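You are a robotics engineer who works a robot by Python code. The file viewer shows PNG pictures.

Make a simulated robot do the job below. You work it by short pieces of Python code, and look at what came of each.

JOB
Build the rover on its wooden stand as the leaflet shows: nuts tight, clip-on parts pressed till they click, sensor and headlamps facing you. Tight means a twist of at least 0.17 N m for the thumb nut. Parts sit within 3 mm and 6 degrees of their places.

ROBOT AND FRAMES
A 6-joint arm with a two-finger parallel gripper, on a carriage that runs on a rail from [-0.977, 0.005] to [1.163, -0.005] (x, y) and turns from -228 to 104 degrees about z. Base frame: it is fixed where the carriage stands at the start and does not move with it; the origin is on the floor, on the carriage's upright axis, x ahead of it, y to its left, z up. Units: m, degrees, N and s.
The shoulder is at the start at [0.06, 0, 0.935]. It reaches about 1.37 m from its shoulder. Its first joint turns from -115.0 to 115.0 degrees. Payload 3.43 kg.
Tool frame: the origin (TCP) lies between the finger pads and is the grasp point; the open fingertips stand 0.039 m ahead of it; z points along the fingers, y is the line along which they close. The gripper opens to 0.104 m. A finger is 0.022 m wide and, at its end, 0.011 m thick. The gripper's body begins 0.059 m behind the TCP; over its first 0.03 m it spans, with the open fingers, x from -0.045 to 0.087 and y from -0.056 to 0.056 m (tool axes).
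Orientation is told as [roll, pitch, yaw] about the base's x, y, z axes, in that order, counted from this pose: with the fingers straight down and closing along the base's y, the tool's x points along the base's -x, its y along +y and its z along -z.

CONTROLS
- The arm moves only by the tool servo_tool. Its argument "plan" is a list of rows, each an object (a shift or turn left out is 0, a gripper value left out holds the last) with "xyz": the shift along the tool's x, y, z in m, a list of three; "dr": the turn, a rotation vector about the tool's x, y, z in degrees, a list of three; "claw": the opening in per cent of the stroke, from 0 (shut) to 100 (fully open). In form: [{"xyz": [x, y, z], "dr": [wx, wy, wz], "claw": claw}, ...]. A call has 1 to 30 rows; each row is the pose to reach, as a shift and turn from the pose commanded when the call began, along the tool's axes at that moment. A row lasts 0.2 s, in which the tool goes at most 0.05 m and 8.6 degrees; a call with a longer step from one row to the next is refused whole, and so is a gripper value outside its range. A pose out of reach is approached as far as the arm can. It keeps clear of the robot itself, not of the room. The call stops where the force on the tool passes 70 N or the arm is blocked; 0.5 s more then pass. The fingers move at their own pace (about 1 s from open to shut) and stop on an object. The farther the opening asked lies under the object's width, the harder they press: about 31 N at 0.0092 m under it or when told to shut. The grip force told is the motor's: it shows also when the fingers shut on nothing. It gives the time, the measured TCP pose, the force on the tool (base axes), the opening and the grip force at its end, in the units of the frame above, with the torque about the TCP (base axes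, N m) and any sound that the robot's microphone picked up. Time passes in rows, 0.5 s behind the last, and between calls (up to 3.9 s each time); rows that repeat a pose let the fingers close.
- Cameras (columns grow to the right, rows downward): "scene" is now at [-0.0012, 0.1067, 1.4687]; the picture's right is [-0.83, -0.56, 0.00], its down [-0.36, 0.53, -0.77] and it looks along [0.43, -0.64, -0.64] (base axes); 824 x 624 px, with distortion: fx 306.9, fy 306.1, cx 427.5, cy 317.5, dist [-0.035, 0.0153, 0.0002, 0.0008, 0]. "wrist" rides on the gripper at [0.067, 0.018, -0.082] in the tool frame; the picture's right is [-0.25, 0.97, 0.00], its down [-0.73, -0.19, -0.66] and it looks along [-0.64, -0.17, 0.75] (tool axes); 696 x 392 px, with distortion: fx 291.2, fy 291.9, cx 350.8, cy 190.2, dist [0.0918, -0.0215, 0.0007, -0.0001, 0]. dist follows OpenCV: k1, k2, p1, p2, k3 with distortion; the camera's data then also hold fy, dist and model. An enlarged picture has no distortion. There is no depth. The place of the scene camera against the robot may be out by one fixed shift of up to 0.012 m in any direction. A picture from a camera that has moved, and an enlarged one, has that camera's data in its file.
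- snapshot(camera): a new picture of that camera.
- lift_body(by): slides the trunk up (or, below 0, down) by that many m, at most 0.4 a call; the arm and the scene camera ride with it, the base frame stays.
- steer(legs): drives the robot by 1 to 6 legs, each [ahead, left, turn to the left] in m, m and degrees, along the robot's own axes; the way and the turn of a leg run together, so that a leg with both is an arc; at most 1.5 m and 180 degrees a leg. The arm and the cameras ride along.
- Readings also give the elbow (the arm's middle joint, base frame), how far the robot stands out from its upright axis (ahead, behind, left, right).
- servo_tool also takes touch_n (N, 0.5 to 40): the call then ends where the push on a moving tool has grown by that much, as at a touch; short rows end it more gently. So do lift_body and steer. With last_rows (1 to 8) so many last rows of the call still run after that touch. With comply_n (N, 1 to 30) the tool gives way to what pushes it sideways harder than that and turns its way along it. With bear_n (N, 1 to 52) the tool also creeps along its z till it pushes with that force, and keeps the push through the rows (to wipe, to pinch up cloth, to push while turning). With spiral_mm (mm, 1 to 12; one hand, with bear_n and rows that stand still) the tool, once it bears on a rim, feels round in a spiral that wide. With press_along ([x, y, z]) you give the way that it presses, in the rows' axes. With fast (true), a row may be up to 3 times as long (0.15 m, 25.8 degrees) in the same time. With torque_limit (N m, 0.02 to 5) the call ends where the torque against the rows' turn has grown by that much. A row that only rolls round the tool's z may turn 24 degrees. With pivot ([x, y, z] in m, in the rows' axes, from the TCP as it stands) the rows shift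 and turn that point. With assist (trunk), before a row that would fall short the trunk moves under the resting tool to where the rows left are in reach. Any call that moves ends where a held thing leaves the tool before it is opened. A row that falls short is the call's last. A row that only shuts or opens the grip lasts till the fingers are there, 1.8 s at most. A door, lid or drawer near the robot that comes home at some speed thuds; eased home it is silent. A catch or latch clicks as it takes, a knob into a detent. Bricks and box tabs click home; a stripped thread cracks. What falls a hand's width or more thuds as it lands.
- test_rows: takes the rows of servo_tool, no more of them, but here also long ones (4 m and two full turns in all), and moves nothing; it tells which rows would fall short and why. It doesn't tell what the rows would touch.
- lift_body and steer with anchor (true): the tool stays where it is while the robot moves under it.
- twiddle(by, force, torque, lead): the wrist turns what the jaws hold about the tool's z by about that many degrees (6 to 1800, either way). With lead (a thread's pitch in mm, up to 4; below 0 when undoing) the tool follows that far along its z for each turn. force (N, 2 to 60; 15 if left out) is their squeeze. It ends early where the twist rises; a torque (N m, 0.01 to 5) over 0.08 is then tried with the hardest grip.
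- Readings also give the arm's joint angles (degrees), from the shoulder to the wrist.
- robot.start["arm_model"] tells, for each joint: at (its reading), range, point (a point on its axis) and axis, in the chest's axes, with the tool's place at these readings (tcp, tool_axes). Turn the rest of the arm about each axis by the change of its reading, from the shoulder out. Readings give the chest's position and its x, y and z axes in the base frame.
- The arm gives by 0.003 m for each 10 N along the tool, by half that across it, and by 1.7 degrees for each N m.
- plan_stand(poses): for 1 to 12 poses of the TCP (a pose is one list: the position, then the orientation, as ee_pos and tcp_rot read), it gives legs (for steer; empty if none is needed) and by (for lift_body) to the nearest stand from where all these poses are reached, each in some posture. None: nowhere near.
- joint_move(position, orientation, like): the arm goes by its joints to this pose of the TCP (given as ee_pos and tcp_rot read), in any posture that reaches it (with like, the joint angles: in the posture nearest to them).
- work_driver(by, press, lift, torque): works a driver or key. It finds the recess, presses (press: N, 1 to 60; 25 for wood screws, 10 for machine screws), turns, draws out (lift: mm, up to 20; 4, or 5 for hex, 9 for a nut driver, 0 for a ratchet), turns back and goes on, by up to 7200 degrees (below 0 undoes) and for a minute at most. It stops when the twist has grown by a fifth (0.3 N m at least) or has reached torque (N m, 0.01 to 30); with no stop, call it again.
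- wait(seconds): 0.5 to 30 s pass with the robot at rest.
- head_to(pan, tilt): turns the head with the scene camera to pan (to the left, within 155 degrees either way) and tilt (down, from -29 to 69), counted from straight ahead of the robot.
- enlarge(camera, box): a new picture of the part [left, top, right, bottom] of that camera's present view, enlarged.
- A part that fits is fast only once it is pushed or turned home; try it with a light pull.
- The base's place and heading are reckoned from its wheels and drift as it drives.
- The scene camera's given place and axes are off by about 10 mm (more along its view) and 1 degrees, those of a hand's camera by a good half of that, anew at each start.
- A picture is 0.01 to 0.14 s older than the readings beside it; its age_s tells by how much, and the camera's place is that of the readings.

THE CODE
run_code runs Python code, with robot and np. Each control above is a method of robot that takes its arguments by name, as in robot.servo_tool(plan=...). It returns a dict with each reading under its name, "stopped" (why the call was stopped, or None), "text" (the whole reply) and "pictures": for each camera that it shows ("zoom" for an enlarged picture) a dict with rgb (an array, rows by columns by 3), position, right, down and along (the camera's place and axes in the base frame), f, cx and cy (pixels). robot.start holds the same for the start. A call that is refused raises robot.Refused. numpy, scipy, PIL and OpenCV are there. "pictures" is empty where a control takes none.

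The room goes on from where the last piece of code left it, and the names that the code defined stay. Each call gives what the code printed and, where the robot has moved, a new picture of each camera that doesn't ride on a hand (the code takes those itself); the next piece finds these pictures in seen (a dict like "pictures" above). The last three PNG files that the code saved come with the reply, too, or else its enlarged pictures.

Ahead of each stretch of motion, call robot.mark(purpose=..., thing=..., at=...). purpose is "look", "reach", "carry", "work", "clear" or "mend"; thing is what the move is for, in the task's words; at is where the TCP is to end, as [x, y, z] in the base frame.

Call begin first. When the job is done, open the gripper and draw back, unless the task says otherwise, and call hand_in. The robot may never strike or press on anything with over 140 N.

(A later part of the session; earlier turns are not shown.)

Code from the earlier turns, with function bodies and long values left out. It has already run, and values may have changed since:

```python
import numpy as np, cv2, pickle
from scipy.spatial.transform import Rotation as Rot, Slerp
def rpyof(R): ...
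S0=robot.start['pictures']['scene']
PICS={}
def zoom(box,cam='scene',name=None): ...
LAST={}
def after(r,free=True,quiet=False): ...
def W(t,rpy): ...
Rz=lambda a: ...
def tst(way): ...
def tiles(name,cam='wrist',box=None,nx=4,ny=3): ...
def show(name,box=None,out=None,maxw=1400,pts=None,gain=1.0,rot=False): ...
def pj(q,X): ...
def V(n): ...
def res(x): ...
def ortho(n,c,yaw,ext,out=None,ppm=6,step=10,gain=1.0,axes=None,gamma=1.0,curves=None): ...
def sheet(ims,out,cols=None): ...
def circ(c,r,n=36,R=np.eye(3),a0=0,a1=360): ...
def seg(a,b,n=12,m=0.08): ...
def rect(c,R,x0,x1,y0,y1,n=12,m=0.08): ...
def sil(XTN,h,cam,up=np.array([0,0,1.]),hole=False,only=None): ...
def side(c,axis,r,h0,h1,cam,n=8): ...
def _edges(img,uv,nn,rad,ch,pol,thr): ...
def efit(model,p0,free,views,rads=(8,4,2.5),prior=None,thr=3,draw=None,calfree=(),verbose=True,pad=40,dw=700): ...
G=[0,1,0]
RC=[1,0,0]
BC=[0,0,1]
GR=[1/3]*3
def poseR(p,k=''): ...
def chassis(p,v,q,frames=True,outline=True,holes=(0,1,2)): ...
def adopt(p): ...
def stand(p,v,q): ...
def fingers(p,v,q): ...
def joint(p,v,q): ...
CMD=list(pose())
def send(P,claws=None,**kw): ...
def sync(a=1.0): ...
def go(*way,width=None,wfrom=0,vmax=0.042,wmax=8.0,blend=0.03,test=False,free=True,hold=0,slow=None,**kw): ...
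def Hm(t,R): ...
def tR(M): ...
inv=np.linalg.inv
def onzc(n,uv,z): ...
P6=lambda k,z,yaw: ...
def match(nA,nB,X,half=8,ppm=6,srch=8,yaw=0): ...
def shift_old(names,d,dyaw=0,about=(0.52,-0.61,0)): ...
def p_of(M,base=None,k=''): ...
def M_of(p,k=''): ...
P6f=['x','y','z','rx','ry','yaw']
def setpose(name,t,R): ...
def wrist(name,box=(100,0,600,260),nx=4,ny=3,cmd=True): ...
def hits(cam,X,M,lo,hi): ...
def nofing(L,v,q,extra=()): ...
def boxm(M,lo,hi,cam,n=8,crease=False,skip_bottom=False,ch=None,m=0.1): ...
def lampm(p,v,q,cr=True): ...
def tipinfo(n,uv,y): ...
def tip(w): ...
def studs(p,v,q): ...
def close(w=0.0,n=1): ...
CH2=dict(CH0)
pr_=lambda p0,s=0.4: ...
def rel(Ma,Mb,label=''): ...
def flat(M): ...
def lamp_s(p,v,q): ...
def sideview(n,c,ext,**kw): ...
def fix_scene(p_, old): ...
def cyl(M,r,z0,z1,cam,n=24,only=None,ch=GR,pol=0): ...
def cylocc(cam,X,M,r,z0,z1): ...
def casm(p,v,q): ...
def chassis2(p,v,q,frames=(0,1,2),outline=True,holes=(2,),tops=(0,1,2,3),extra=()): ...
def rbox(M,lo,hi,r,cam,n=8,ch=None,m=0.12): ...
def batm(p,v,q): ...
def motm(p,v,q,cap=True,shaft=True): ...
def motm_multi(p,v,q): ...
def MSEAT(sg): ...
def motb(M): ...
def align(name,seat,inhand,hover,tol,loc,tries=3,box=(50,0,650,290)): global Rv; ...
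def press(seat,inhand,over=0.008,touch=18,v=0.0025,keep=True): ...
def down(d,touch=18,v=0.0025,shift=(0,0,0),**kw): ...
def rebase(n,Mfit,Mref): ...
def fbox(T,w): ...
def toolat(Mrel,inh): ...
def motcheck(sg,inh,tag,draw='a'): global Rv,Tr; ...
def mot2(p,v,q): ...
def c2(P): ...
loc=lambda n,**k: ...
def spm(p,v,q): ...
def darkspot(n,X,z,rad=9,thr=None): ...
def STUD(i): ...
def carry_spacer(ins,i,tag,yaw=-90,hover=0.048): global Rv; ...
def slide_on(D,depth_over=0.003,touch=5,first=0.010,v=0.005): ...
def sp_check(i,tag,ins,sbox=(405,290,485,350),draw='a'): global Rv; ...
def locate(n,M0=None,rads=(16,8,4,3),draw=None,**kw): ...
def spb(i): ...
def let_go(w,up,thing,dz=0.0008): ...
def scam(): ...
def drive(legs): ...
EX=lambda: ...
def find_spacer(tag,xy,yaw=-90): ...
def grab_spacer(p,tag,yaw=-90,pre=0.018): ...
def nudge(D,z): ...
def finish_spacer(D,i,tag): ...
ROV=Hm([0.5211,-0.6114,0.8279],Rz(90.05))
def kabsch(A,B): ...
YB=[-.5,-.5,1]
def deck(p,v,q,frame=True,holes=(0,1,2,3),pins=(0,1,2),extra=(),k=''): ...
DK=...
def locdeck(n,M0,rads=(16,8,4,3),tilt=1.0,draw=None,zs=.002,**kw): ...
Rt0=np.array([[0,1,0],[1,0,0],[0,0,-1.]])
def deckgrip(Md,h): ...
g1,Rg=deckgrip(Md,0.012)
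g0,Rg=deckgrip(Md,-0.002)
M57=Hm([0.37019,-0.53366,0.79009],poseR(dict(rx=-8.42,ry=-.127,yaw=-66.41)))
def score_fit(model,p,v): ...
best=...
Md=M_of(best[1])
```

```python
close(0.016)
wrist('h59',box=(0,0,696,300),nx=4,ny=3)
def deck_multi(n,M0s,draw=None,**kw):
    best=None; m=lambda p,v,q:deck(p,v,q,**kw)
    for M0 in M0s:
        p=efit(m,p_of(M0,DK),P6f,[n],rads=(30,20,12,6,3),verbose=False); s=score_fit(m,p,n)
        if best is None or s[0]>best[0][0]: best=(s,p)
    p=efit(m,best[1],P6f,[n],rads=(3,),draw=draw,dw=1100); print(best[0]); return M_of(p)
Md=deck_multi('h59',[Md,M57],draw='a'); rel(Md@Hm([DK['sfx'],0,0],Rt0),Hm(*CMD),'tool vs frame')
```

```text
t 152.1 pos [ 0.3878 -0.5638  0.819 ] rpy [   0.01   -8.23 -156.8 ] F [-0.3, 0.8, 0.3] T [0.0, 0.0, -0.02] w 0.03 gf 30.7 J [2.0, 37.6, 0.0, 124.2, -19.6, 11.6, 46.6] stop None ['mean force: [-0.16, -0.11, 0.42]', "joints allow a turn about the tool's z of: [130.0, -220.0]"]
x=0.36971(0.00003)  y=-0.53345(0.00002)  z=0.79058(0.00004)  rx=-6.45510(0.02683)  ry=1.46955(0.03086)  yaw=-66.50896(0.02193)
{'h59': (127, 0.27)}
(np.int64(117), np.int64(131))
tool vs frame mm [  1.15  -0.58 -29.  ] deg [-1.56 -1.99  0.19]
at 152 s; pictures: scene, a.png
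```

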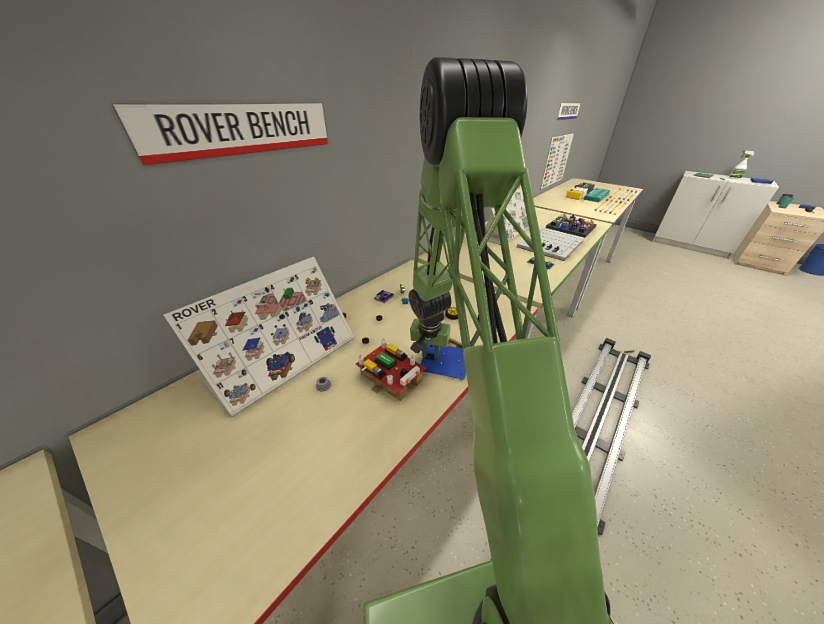

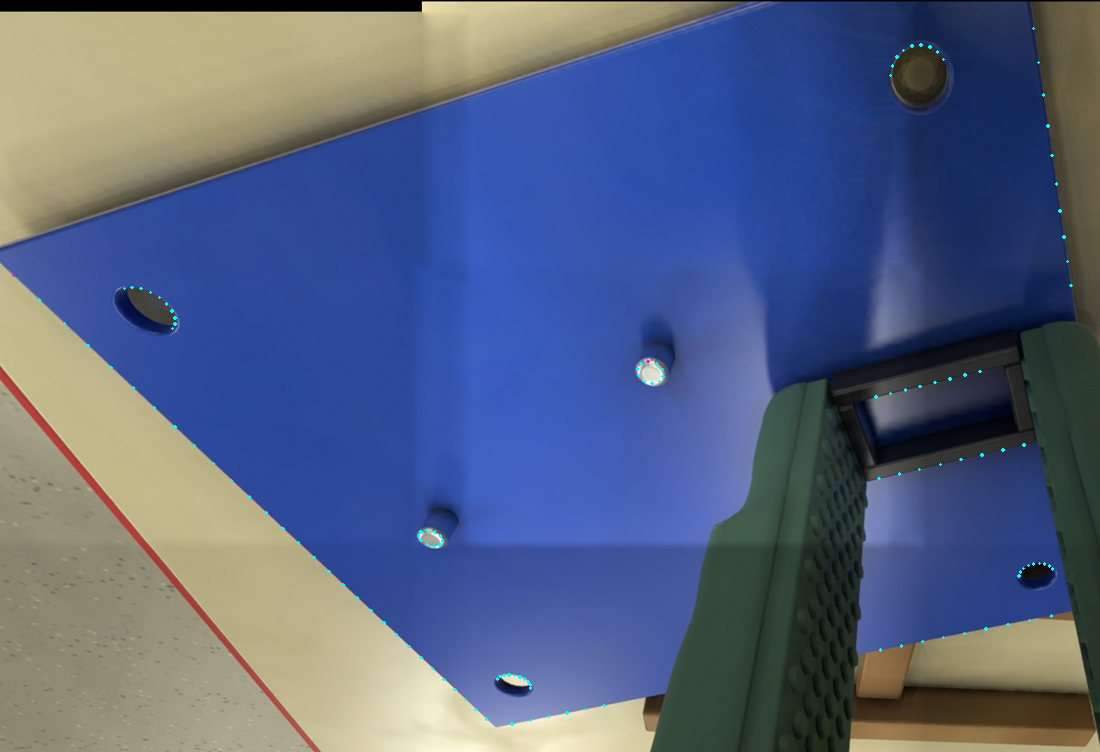

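```python
ind=inv(Hm(*CMD))@Md
DSEAT=Hm([0,0,0.0225+0.0034],np.eye(3))
tp,Rp=tR(ROV@DSEAT@inv(ind)); print(tp,rpyof(Rp))
robot.mark(purpose="carry",thing="blue deck plate",at=list(tp))
t,R=CMD
go(W(t+[-0.003,0,0.03],R),vmax=0.012)
wrist('h60',box=(0,0,696,300),nx=4,ny=3)
Md=deck_multi('h60',[Hm(*CMD)@ind]); rel(Md@Hm([DK['sfx'],0,0],Rt0),Hm(*CMD),'tool vs frame')
ind=inv(Hm(*CMD))@Md; show('h60',maxw=900)
```

```text
[ 0.5199 -0.5765  0.8828] [ 1.5679 -1.9878 -0.1645]
t 153.3 pos [ 0.3851 -0.5661  0.848 ] rpy [  -0.03   -8.23 -156.76] F [0.5, 0.0, 0.0] T [-0.07, 0.01, -0.01] w 0.03 gf 30.7 J [2.2, 35.3, 0.0, 123.2, -15.1, 14.6, 41.9] stop None ["joints allow a turn about the tool's z of: [130.0, -210.0]"]
   meas-cmd mm [ 0.14 -1.72 -0.37] deg [ 0.21 -0.15 -0.27]
x=0.36674(0.00003)  y=-0.53344(0.00002)  z=0.82063(0.00004)  rx=-6.44884(0.02713)  ry=1.43759(0.02969)  yaw=-66.49624(0.02328)
{'h60': (127, 0.24)}
(np.int64(108), np.int64(131))
tool vs frame mm [  1.13  -0.57 -28.94] deg [-1.53 -2.    0.2 ]
h60 scale 0.3601 box (0, 0, 2499, 1133) (1133, 2499, 3)
at 153 s; pictures: scene, h60.png
```

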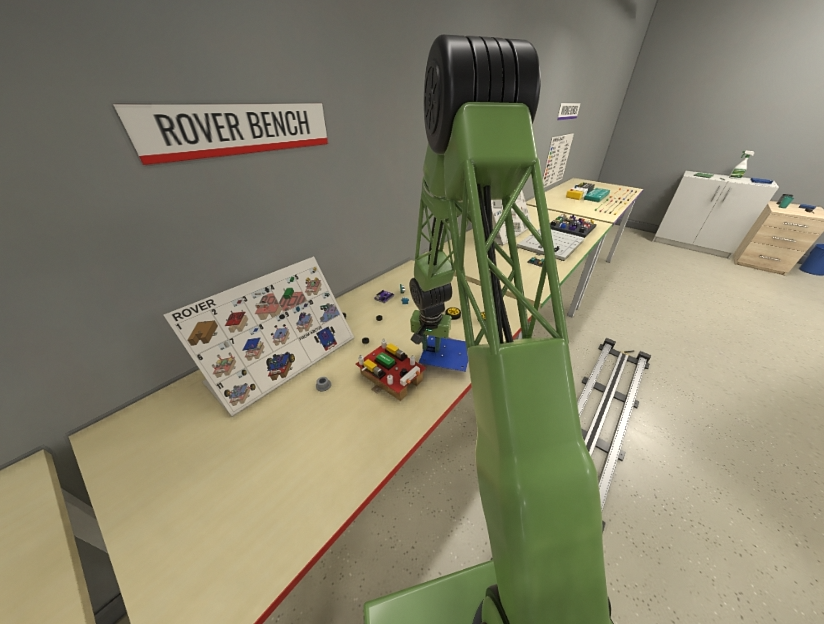

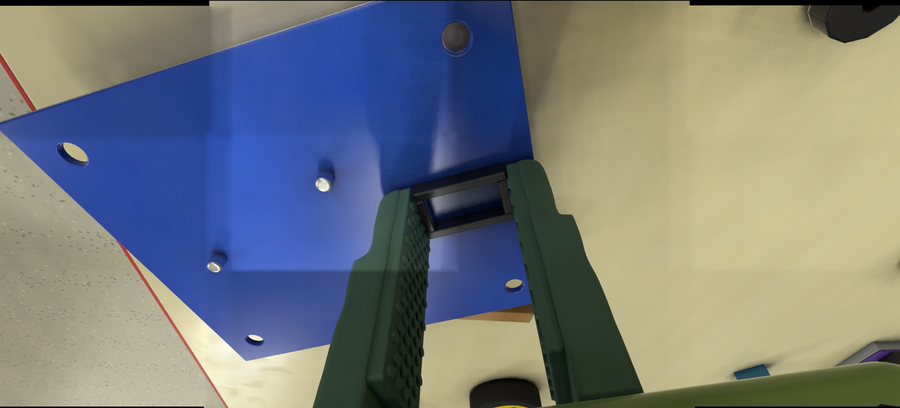

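```python
import dis
tp,Rp=tR(ROV@DSEAT@inv(ind)); print(tp, rpyof(Rp))
print(W([0,0,0],-90))
s=robot.snapshot(camera='scene')
from PIL import Image
Image.fromarray(s['pictures']['scene']['rgb']).save('sc.png')
w=robot.snapshot(camera='wrist')
Image.fromarray(w['pictures']['wrist']['rgb']).resize((1392,784)).save('wr.png')
print(s['text'])
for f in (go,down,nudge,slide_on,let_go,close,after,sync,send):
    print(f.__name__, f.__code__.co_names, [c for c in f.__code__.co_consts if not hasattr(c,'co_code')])
```

```text
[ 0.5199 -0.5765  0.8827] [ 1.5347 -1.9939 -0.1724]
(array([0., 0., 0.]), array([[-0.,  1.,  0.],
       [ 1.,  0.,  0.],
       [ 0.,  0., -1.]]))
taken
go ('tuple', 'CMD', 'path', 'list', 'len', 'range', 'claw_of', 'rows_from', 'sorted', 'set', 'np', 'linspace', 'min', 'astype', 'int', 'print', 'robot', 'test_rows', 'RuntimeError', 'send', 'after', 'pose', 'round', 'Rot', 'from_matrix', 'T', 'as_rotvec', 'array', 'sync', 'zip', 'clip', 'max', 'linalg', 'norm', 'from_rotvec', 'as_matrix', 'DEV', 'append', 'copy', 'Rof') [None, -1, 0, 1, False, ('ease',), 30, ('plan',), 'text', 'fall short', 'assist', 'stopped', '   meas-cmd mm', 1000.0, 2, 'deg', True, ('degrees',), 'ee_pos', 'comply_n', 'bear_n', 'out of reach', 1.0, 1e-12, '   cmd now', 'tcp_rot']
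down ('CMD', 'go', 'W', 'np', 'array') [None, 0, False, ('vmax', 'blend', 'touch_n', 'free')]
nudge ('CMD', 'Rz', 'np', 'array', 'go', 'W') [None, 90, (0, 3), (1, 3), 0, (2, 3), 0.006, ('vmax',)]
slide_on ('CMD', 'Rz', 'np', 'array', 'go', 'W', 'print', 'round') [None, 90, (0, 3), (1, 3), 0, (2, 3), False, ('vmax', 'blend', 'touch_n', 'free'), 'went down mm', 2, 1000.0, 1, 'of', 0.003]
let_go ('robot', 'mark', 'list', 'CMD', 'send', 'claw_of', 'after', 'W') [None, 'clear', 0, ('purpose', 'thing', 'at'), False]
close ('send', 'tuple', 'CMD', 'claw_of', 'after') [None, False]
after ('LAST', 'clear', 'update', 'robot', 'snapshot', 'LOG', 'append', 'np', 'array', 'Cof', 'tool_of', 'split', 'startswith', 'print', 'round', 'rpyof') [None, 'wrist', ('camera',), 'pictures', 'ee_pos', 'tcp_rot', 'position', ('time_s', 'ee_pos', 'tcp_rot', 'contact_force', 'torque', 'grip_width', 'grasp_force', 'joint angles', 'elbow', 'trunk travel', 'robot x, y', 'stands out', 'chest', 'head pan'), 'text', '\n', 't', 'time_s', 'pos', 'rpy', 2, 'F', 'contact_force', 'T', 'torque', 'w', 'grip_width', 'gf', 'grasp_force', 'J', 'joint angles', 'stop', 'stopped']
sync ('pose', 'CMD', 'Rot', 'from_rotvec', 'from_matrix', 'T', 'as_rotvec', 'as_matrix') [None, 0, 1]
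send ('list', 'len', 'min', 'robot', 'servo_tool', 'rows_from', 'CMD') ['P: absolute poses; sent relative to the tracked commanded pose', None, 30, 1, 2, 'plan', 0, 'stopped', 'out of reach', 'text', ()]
at 153 s; pictures: sc.png, wr.png
```

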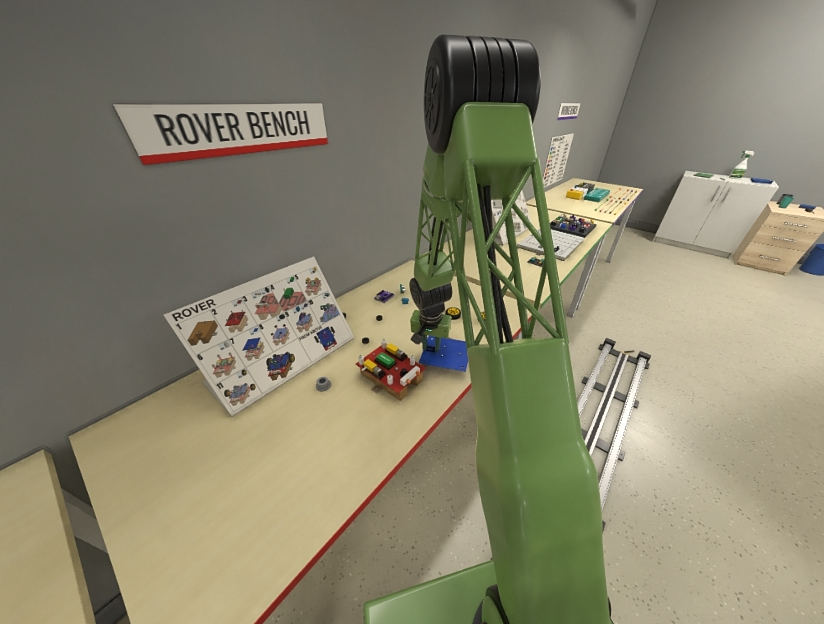

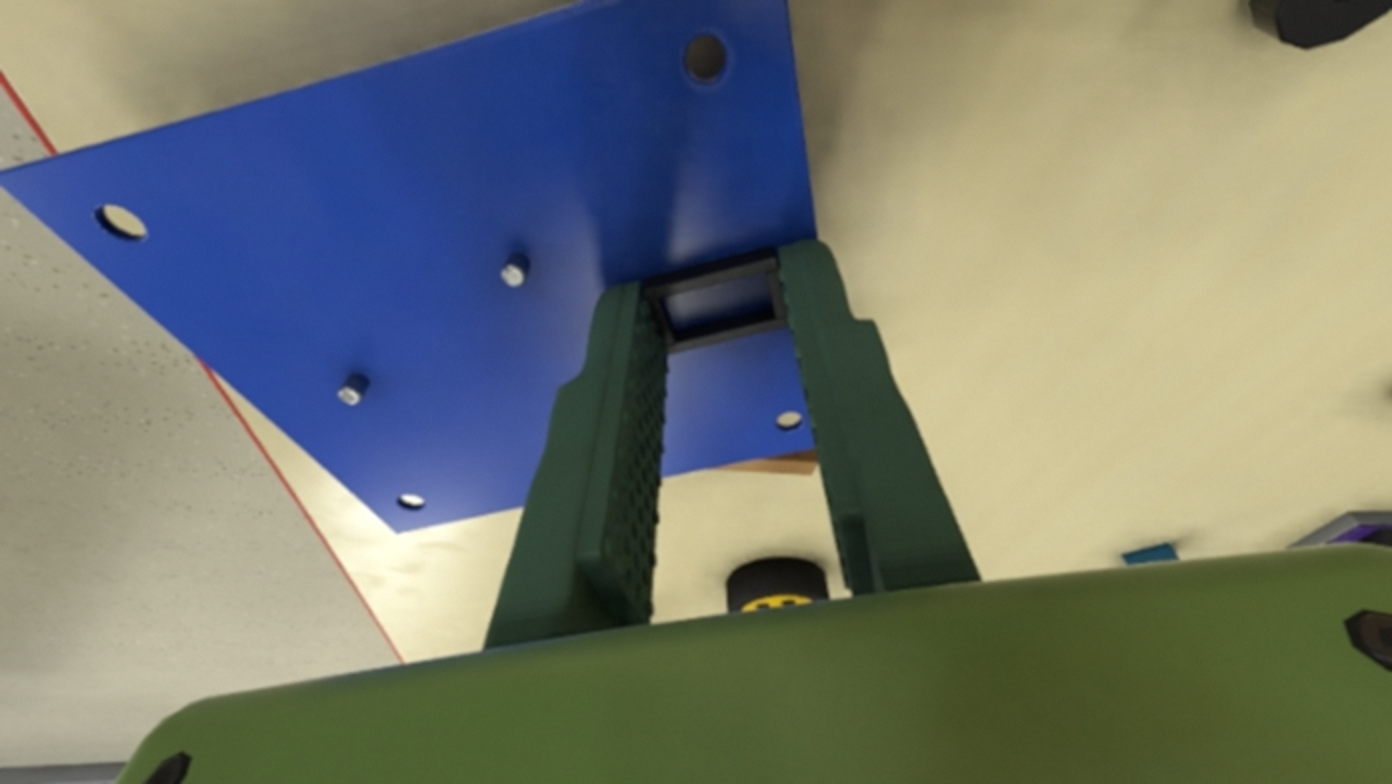

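```python
robot.mark(purpose='carry',thing='blue deck plate',at=[float(v) for v in tp])
r=go(W([0.388,-0.565,0.895],[0,-6,-150]),W([0.45,-0.570,0.925],-90),W([tp[0]-0.004,tp[1],0.922],[1.5,-2,-8]),W(tp+[0,0,0.016],Rp),vmax=0.03,wmax=8,blend=0.02)
wrist('d7',box=(0,0,696,300),nx=5,ny=3)
tiles('sd7','scene',box=(345,325,435,400),nx=1,ny=1)
show('d7',out='a.png'); show('sd7',out='b.png')
```

```text
t 158.1 pos [ 0.5199 -0.5777  0.898 ] rpy [ 1.33 -2.4  -0.36] F [0.7, 0.8, -0.3] T [0.01, -0.02, -0.02] w 0.03 gf 30.8 J [-6.6, 29.7, 0.0, 125.7, 2.9, 27.0, -122.7] stop None ["joints allow a turn about the tool's z of: [290.0, -50.0]"]
   meas-cmd mm [ 0.01 -1.2  -0.78] deg [-0.2  -0.4  -0.19]
a.png scale 0.5551 box (0, 0, 2522, 1143) (1143, 2522, 3)
b.png scale 1.6807 box (0, 0, 712, 595) (595, 712, 3)
at 158 s; pictures: scene, a.png.png, b.png.png
```

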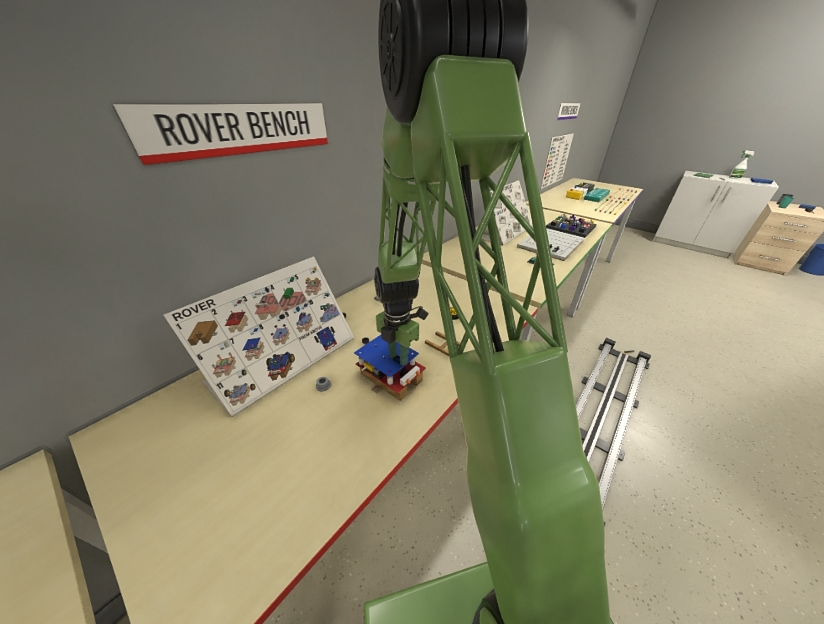

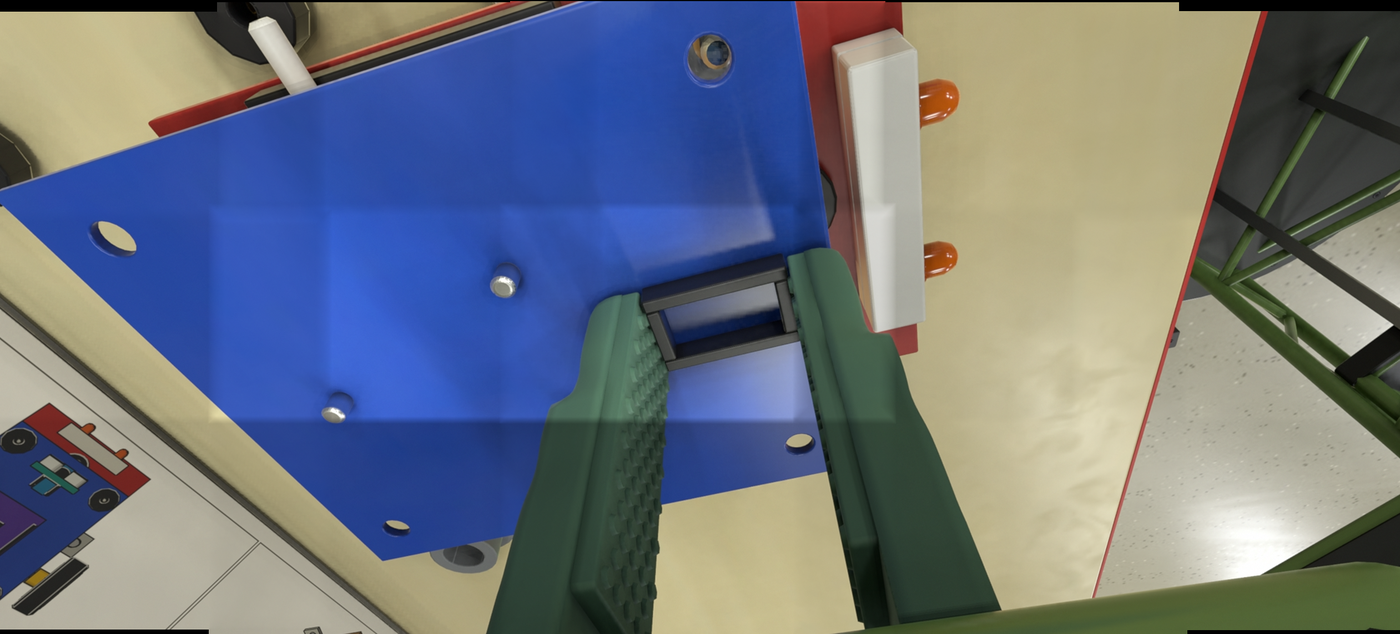

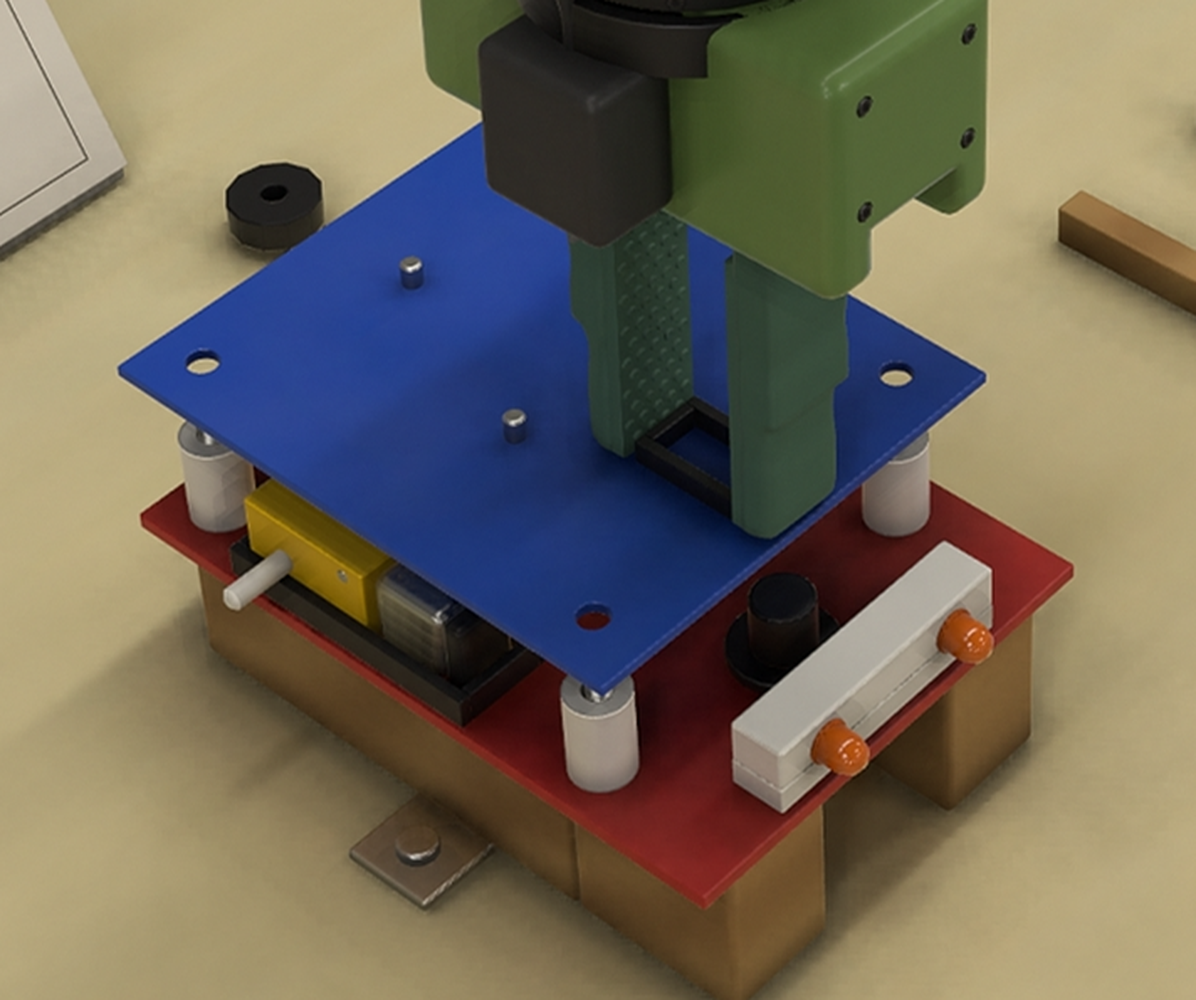

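```python
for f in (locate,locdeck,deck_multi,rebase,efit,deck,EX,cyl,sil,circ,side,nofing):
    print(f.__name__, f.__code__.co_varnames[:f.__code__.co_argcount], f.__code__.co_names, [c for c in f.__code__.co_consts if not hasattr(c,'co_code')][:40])
Mh=Hm(*CMD)@ind
Md=locdeck('d7',Mh,draw='f1')
print(Md if not isinstance(Md,tuple) else Md[0])
```

```text
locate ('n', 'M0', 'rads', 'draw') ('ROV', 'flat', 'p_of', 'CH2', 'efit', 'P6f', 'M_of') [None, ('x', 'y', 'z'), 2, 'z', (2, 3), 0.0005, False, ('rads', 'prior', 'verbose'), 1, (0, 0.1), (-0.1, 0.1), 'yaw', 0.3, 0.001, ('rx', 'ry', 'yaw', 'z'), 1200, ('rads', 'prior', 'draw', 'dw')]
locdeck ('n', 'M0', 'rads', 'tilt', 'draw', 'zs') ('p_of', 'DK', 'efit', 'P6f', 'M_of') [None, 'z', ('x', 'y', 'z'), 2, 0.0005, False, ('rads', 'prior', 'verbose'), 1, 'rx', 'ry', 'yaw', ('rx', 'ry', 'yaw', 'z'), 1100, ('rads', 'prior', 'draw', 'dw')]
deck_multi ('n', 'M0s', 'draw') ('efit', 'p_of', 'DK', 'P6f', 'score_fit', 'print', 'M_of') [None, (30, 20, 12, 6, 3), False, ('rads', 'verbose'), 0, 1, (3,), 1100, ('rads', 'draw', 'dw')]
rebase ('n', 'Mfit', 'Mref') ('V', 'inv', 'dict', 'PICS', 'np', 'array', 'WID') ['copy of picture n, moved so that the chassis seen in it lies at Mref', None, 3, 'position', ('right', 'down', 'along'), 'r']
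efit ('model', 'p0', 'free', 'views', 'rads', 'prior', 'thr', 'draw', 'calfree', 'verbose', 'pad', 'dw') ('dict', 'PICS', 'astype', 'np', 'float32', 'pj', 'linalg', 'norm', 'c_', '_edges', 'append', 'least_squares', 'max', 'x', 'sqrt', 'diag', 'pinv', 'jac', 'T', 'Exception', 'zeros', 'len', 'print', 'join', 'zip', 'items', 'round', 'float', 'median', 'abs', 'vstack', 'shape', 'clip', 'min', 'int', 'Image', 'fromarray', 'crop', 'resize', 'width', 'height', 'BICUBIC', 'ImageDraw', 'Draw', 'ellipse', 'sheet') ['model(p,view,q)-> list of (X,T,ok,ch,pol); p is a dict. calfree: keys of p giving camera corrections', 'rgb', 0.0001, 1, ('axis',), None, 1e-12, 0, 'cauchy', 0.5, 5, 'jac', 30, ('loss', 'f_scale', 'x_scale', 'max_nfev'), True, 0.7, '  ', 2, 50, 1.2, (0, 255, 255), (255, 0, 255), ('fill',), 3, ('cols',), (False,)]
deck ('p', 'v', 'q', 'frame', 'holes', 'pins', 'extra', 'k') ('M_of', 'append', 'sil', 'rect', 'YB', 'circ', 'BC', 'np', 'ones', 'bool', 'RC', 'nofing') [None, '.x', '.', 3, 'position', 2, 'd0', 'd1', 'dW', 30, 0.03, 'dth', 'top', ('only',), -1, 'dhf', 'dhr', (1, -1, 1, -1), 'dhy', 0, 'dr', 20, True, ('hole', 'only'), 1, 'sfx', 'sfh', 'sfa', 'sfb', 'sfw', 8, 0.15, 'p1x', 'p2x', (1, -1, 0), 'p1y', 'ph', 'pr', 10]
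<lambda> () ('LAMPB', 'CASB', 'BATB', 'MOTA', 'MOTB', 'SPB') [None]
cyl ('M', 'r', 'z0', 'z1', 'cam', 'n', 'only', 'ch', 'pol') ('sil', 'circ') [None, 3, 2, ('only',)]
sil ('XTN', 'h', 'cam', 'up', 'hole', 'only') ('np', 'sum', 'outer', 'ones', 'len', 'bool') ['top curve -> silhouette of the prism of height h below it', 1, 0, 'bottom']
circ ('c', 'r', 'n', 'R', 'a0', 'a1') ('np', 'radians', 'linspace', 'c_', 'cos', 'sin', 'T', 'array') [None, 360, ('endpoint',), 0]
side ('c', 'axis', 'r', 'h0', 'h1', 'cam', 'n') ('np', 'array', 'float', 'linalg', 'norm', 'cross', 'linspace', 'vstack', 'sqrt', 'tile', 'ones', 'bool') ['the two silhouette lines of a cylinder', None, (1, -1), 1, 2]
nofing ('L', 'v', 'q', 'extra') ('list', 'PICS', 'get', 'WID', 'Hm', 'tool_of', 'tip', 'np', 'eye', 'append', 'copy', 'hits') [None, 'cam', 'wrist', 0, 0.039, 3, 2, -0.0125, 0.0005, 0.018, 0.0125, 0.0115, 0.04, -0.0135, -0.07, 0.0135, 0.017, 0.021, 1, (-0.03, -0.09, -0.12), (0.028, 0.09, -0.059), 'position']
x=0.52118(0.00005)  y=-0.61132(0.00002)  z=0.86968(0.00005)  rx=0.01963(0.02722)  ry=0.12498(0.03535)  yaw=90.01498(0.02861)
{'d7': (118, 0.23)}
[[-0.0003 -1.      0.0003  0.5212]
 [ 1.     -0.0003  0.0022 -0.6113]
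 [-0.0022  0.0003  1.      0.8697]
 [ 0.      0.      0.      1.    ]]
at 158 s; pictures: f1.png
```

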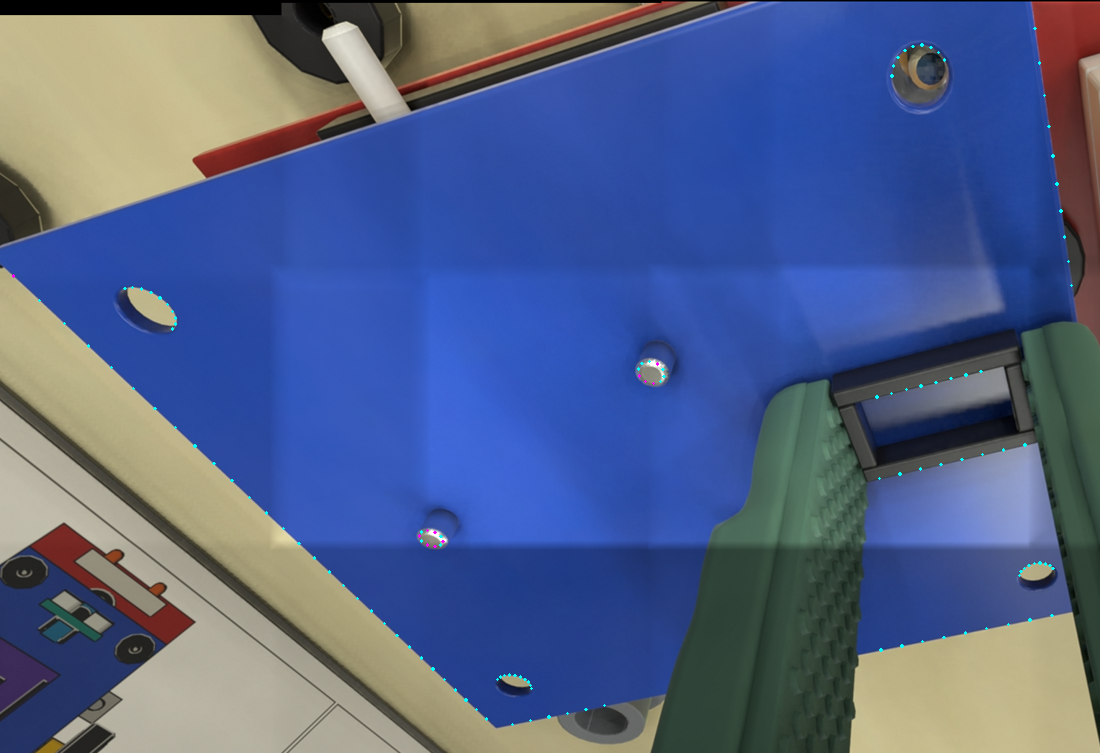

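```python
ex=EX(); print(len(ex), ex[0])
DKB=lambda M:(M,np.array([DK['d0']-0.001,-DK['dW']-0.001,-0.0044]),np.array([DK['d1']+0.001,DK['dW']+0.001,0.001]))
Mc=locate('d7',ROV,holes=(),frames=False,tops=(),extra=list(ex)+[DKB(Md)],draw='f2')
rel(Mc,Md,'deck vs chassis (wrist)')
q=V('d7')
S0=STUD(0); print(S0)
ortho('d7',S0 if np.ndim(S0)==1 else S0[:3,3],0,(-0.008,0.008,-0.008,0.008),out='o1',ppm=40,step=2)
```

```text
9 (array([[1.   , 0.   , 0.   , 0.076],
       [0.   , 1.   , 0.   , 0.   ],
       [0.   , 0.   , 1.   , 0.   ],
       [0.   , 0.   , 0.   , 1.   ]]), (-0.008, -0.035, 0), (0.008, 0.035, 0.018))
Traceback (most recent call last):
  File "code108", line 3, in <module>
    Mc=locate('d7',ROV,holes=(),frames=False,tops=(),extra=list(ex)+[DKB(Md)],draw='f2')
  File "code84", line 6, in locate
    p=efit(m,p,['x','y','z'],[n],rads=rads[:2],prior={'z':(ROV[2,3],.0005)},verbose=False)
  File "code84", line 5, in <lambda>
    M0=ROV if M0 is None else flat(M0); p=p_of(M0,CH2); m=lambda p,v,q:chassis2(p,v,q,**kw)
                                                                       ~~~~~~~~^^^^^^^^^^^^
  File "code59", line 12, in chassis2
    if i not in frames: continue
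       ^^^^^^^^^^^^^^^
TypeError: argument of type 'bool' is not iterable
at 158 s; pictures: none, as the robot has not moved
```

```python
Mc=locate('d7',ROV,holes=(),frames=(),tops=(),extra=list(ex)+[DKB(inv(ROV)@Md)],draw='f2')
rel(Mc,Md,'deck vs chassis (wrist)')
S0=STUD(0); print(S0)
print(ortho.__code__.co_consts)
```

```text
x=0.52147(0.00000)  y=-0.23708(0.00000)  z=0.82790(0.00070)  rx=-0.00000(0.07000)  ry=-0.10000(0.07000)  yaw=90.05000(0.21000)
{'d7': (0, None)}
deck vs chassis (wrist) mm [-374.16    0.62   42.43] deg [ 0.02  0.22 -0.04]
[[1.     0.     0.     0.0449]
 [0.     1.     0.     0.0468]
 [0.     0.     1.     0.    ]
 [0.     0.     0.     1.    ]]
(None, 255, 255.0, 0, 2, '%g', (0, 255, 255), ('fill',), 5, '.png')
at 158 s; pictures: f2.png
```

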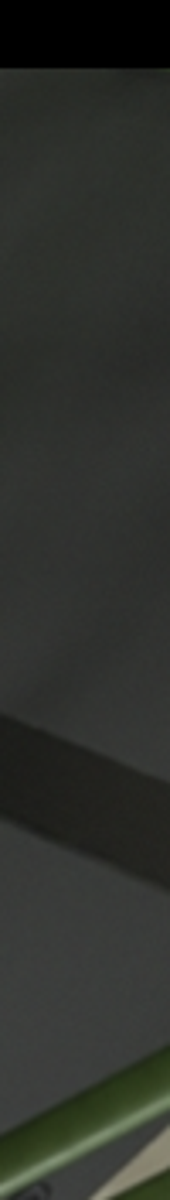

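```python
print(CH2)
from PIL import Image, ImageDraw
def X_(M,P): P=np.atleast_2d(P); return P@M[:3,:3].T+M[:3,3]
def overlay(n,curves,c,half,out=None,sc=6,gain=1.0,gamma=1.0):
    q=V(n); im=q['rgb'] if 'rgb' in q else PICS[n]['rgb']
    uv=pj(q,np.atleast_2d(c))[0]
    x0,y0=int(uv[0]-half),int(uv[1]-half)
    I=Image.fromarray((np.clip((im/255.*gain),0,1)**gamma*255).astype(np.uint8)).crop((x0,y0,x0+2*half,y0+2*half)).resize((int(2*half*sc),int(2*half*sc)),Image.BICUBIC)
    d=ImageDraw.Draw(I)
    for k,C in enumerate(curves):
        for u,v in pj(q,C):
            u=(u-x0+0.5)*sc; v=(v-y0+0.5)*sc
            d.ellipse((u-1.3,v-1.3,u+1.3,v+1.3),fill=[(0,255,255),(255,255,0),(255,0,255),(0,255,0)][k%4])
    if out: I.save(out+'.png')
    return I
c0=X_(ROV@STUD(0),[0,0,0.0322])[0]
a=overlay('d7',[circ(c0,0.002)[0],circ(c0-[0,0,0.001],0.003)[0]],c0,60,sc=5)
print(V('d7').keys())
a.save('o1.png')
```

```text
{'x': np.float64(0.5205598932289971), 'y': np.float64(-0.6106484679894179), 'z': np.float64(0.8276399683517969), 'yaw': np.float64(89.9746220874949), 'L': np.float64(0.0846490211740073), 'Wd': np.float64(0.059644869775887115), 'th': np.float64(0.0034406502666314265), 'h1': np.float64(-0.06974991549140137), 'r1': np.float64(0.003515253321048717), 'h2': np.float64(0.023991588498712517), 'r2': np.float64(0.005408593951407231), 'h3': np.float64(0.05290669673509638), 'r3': np.float64(0.00950763079370421), 'ba': np.float64(0.02944176240763332), 'bb': np.float64(0.01747596293135646), 'bh': np.float64(0.005849748078889612), 'my': np.float64(0.04582584518779115), 'ma': np.float64(0.035426771636450034), 'mb': np.float64(0.012890658014575148), 'mh': np.float64(0.007873718660097059), 'fx': np.float64(-0.019862537477450044), 'wall': np.float64(0.0028797333318221216), 'wc0': 0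, 'sc0': 0, 'wc1': 0, 'sc1': 0, 'wc2': 0, 'sc2': 0, 'wc3': 0, 'sc3': 0, 'wc4': 0, 'sc4': 0, 'wc5': 0, 'sc5': 0, 'sx': np.float64(0.5205598932289971), 'sy': np.float64(-0.6106484679894179), 'sz': np.float64(0.8244399683517969), 'syaw': np.float64(89.9746220874949), 'sL': np.float64(0.08122665821803181), 'sW': np.float64(0.04963012888261978), 'sr1': np.float64(0.002980983973226898), 'sr2': np.float64(0.004912747521511814), 'hw': np.float64(0.011102840382421295), 'fo': 0, 'stf': np.float64(0.044890413906879555), 'str': np.float64(-0.0716697512023374), 'sty': np.float64(0.046817888894058836), 'sth': np.float64(0.03215569474869194), 'sr': np.float64(0.0029285528701465157), 'srt': np.float64(0.0019705307527555886), 'rx': np.float64(0.0), 'ry': np.float64(0.0)}
dict_keys(['position', 'right', 'down', 'along', 'f', 'cx', 'cy', 'cam', 'rgb', 'rep'])
at 158 s; pictures: o1.png
```

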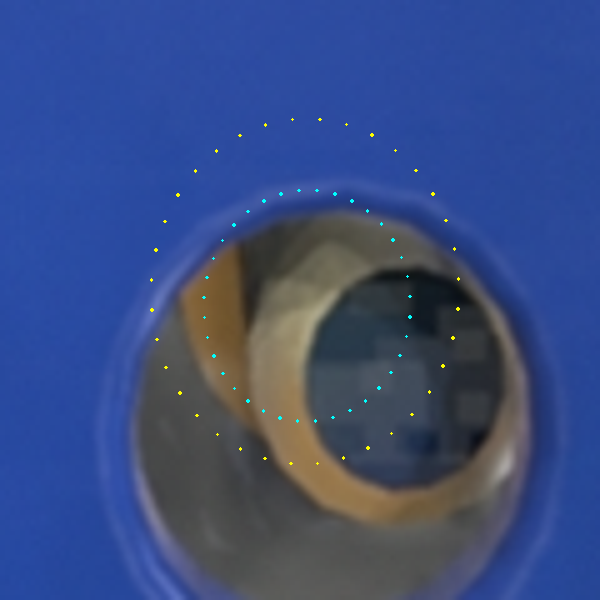

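```python
M1=ROV.copy(); M1[:2,3]+=[0.0017,0.0015]
def chs(p,v,q,occ=()):
    M=M_of(p); cam=q['position']; R=M[:3,:3]; c=M[:3,3]
    L=[]
    X,T,ok=sil(rect(c,R,-CH2['L'],CH2['L'],-CH2['Wd'],CH2['Wd'],n=60,m=0.01),CH2['th'],cam,R[:,2])
    L.append((X,T,ok,RC,0))
    return L
print(sil(rect(ROV[:3,3],ROV[:3,:3],-0.08,0.08,-0.06,0.06,n=2),0.003,V('d7')['position']))
print(cyl(ROV,0.003,0,0.03,V('d7')['position'],n=3))
print(RC,BC,G,GR,YB)
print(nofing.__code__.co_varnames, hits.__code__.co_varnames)
```

```text
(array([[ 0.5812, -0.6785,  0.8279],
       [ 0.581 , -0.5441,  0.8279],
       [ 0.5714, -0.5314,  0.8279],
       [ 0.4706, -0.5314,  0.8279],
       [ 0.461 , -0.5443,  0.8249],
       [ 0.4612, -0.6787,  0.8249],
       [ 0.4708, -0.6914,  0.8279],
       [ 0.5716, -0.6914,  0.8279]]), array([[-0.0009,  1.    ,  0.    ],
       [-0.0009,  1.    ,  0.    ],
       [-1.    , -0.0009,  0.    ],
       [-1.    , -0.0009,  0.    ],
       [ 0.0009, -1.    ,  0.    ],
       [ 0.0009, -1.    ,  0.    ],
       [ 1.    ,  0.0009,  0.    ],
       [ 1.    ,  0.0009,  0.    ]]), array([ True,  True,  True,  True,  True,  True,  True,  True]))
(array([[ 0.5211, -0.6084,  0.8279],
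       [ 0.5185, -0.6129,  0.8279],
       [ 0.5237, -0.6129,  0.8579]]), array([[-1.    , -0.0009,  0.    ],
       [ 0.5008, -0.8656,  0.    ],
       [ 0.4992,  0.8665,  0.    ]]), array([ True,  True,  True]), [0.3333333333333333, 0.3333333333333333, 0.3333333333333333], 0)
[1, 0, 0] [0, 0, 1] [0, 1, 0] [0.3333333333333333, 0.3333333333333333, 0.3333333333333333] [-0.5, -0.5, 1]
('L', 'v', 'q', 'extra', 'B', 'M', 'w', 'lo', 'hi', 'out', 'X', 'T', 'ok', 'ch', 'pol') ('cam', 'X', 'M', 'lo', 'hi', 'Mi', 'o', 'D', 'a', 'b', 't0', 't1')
at 158 s; pictures: none, as the robot has not moved
```

```python
def chs(p,v,q,Mdeck=None,stud=(0,)):
    M=M_of(p); cam=q['position']; R=M[:3,:3]; c=M[:3,3]
    X,T,ok=sil(rect(c,R,-CH2['L'],CH2['L'],-CH2['Wd'],CH2['Wd'],n=90,m=0.01),CH2['th'],cam,R[:,2])
    occ=[(M@a,np.array(b)-0.001,np.array(c_)+0.001) for a,b,c_ in EX()]+[DKB(Mdeck)]
    L=nofing([(X,T,ok,G,0)],v,q,extra=occ)
    for i in stud:
        X,T,N=circ(X_(M@STUD(i),[0,0,0.0322])[0],0.00197,n=24)
        L.append((X,T,np.ones(len(X),bool),RC,0))
    return L
p=p_of(M1,CH2)
p=efit(lambda p,v,q:chs(p,v,q,Md),p,['x','y','yaw','z'],['d7'],rads=(6,4,3),prior={'z':(ROV[2,3],0.0007),'yaw':(90.05,0.5),'x':(M1[0,3],0.002),'y':(M1[1,3],0.002)},draw='f2',dw=1300)
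Mc=M_of(p); rel(Mc,Md,'deck vs chassis wrist')
```

```text
x=0.52268(0.00003)  y=-0.60982(0.00003)  yaw=90.12397(0.01864)  z=0.82866(0.00012)
{'d7': (64, 0.18)}
deck vs chassis wrist mm [-1.49  1.5  41.02] deg [ 0.02  0.12 -0.11]
at 158 s; pictures: f2.png
```

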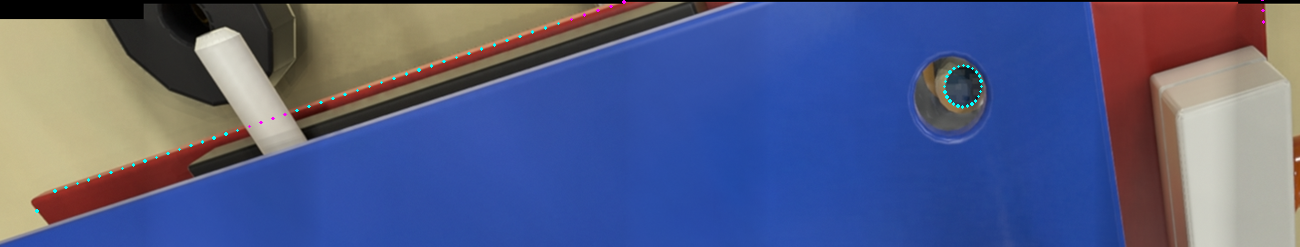

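```python
Ms0=ROV.copy(); Ms0[:2,3]+=[-0.001,0.0023]
Mds=locdeck('sd7',Ms0@inv(Mc)@Md,rads=(16,8,4,3),tilt=0.2,zs=0.0002,draw='f1')
p=p_of(Ms0,CH2)
p=efit(lambda p,v,q:chs(p,v,q,Mds,stud=()),p,['x','y','yaw','z'],['sd7'],rads=(12,6,4,3),prior={'z':(ROV[2,3],0.0002),'yaw':(90.05,0.5),'x':(Ms0[0,3],0.003),'y':(Ms0[1,3],0.003)},draw='f2',dw=1000)
Mcs=M_of(p); rel(Mcs,Mds,'deck vs chassis scene')
```

```text
x=0.51819(0.00013)  y=-0.61097(0.00014)  z=0.86894(0.00014)  rx=-0.16561(0.09741)  ry=0.14241(0.06642)  yaw=89.46905(0.10094)
{'sd7': (106, 0.18)}
x=0.51989(0.00009)  y=-0.60904(0.00009)  yaw=89.85981(0.03396)  z=0.82793(0.00013)
{'sd7': (201, 0.22)}
deck vs chassis scene mm [-1.93  1.7  41.01] deg [-0.17  0.14 -0.39]
at 158 s; pictures: f1.png, f2.png
```

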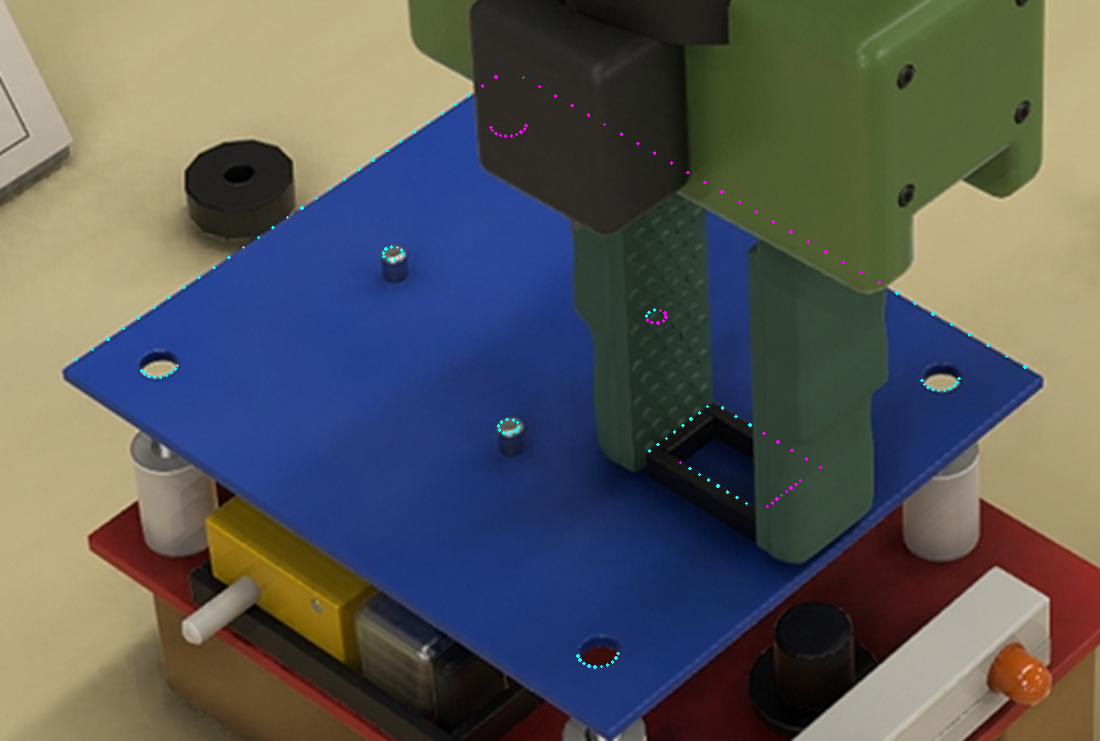

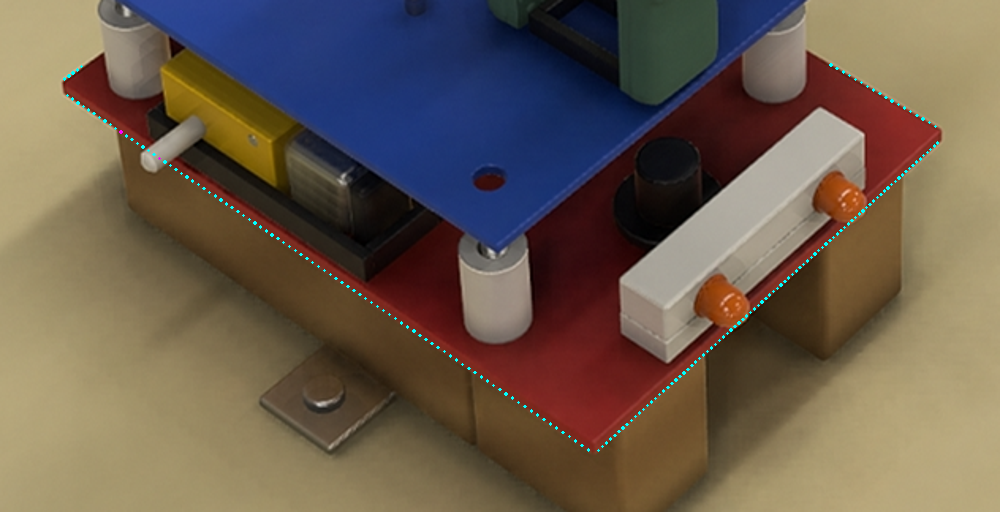

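```python
Mt=Mc@Hm([0.0001,-0.00005,0.0259],Rz(0.05))     # where the deck is to lie
Tt=Mt@inv(Md)@Hm(*CMD)
t1,R1=tR(Tt); print(t1,rpyof(R1),CMD[0])
z0=CMD[0][2]
r=go(W([t1[0],t1[1],z0-0.003],R1),W([t1[0],t1[1],t1[2]-0.0015],R1),vmax=0.004,blend=0.001,touch_n=5,free=False)
print('to go',CMD[0][2]-t1[2])
tiles('sd7b','scene',box=(345,325,435,400),nx=1,ny=1); show('sd7b',out='b')
wrist('d7b',box=(0,0,696,300),nx=5,ny=3); show('d7b',out='a')
```

```text
[ 0.5214 -0.575   0.8837] [ 1.6598 -2.0131 -0.0177] [ 0.5199 -0.5765  0.8987]
t 159.7 pos [ 0.5206 -0.5766  0.8824] rpy [ 1.64 -1.82 -0.05] F [-0.1, 0.5, 3.6] T [-0.02, 0.07, 0.01] w 0.03 gf 30.9 J [-6.8, 30.9, 0.0, 126.4, 1.8, 25.1, -121.9] stop None ["joints allow a turn about the tool's z of: [290.0, -50.0]"]
   meas-cmd mm [-0.74 -1.6   0.18] deg [-0.02  0.19 -0.03]
to go -0.0015000000000000568
b scale 1.6807 box (0, 0, 712, 595) (595, 712, 3)
a scale 0.5551 box (0, 0, 2522, 1143) (1143, 2522, 3)
at 160 s; pictures: scene, b.png, a.png
```

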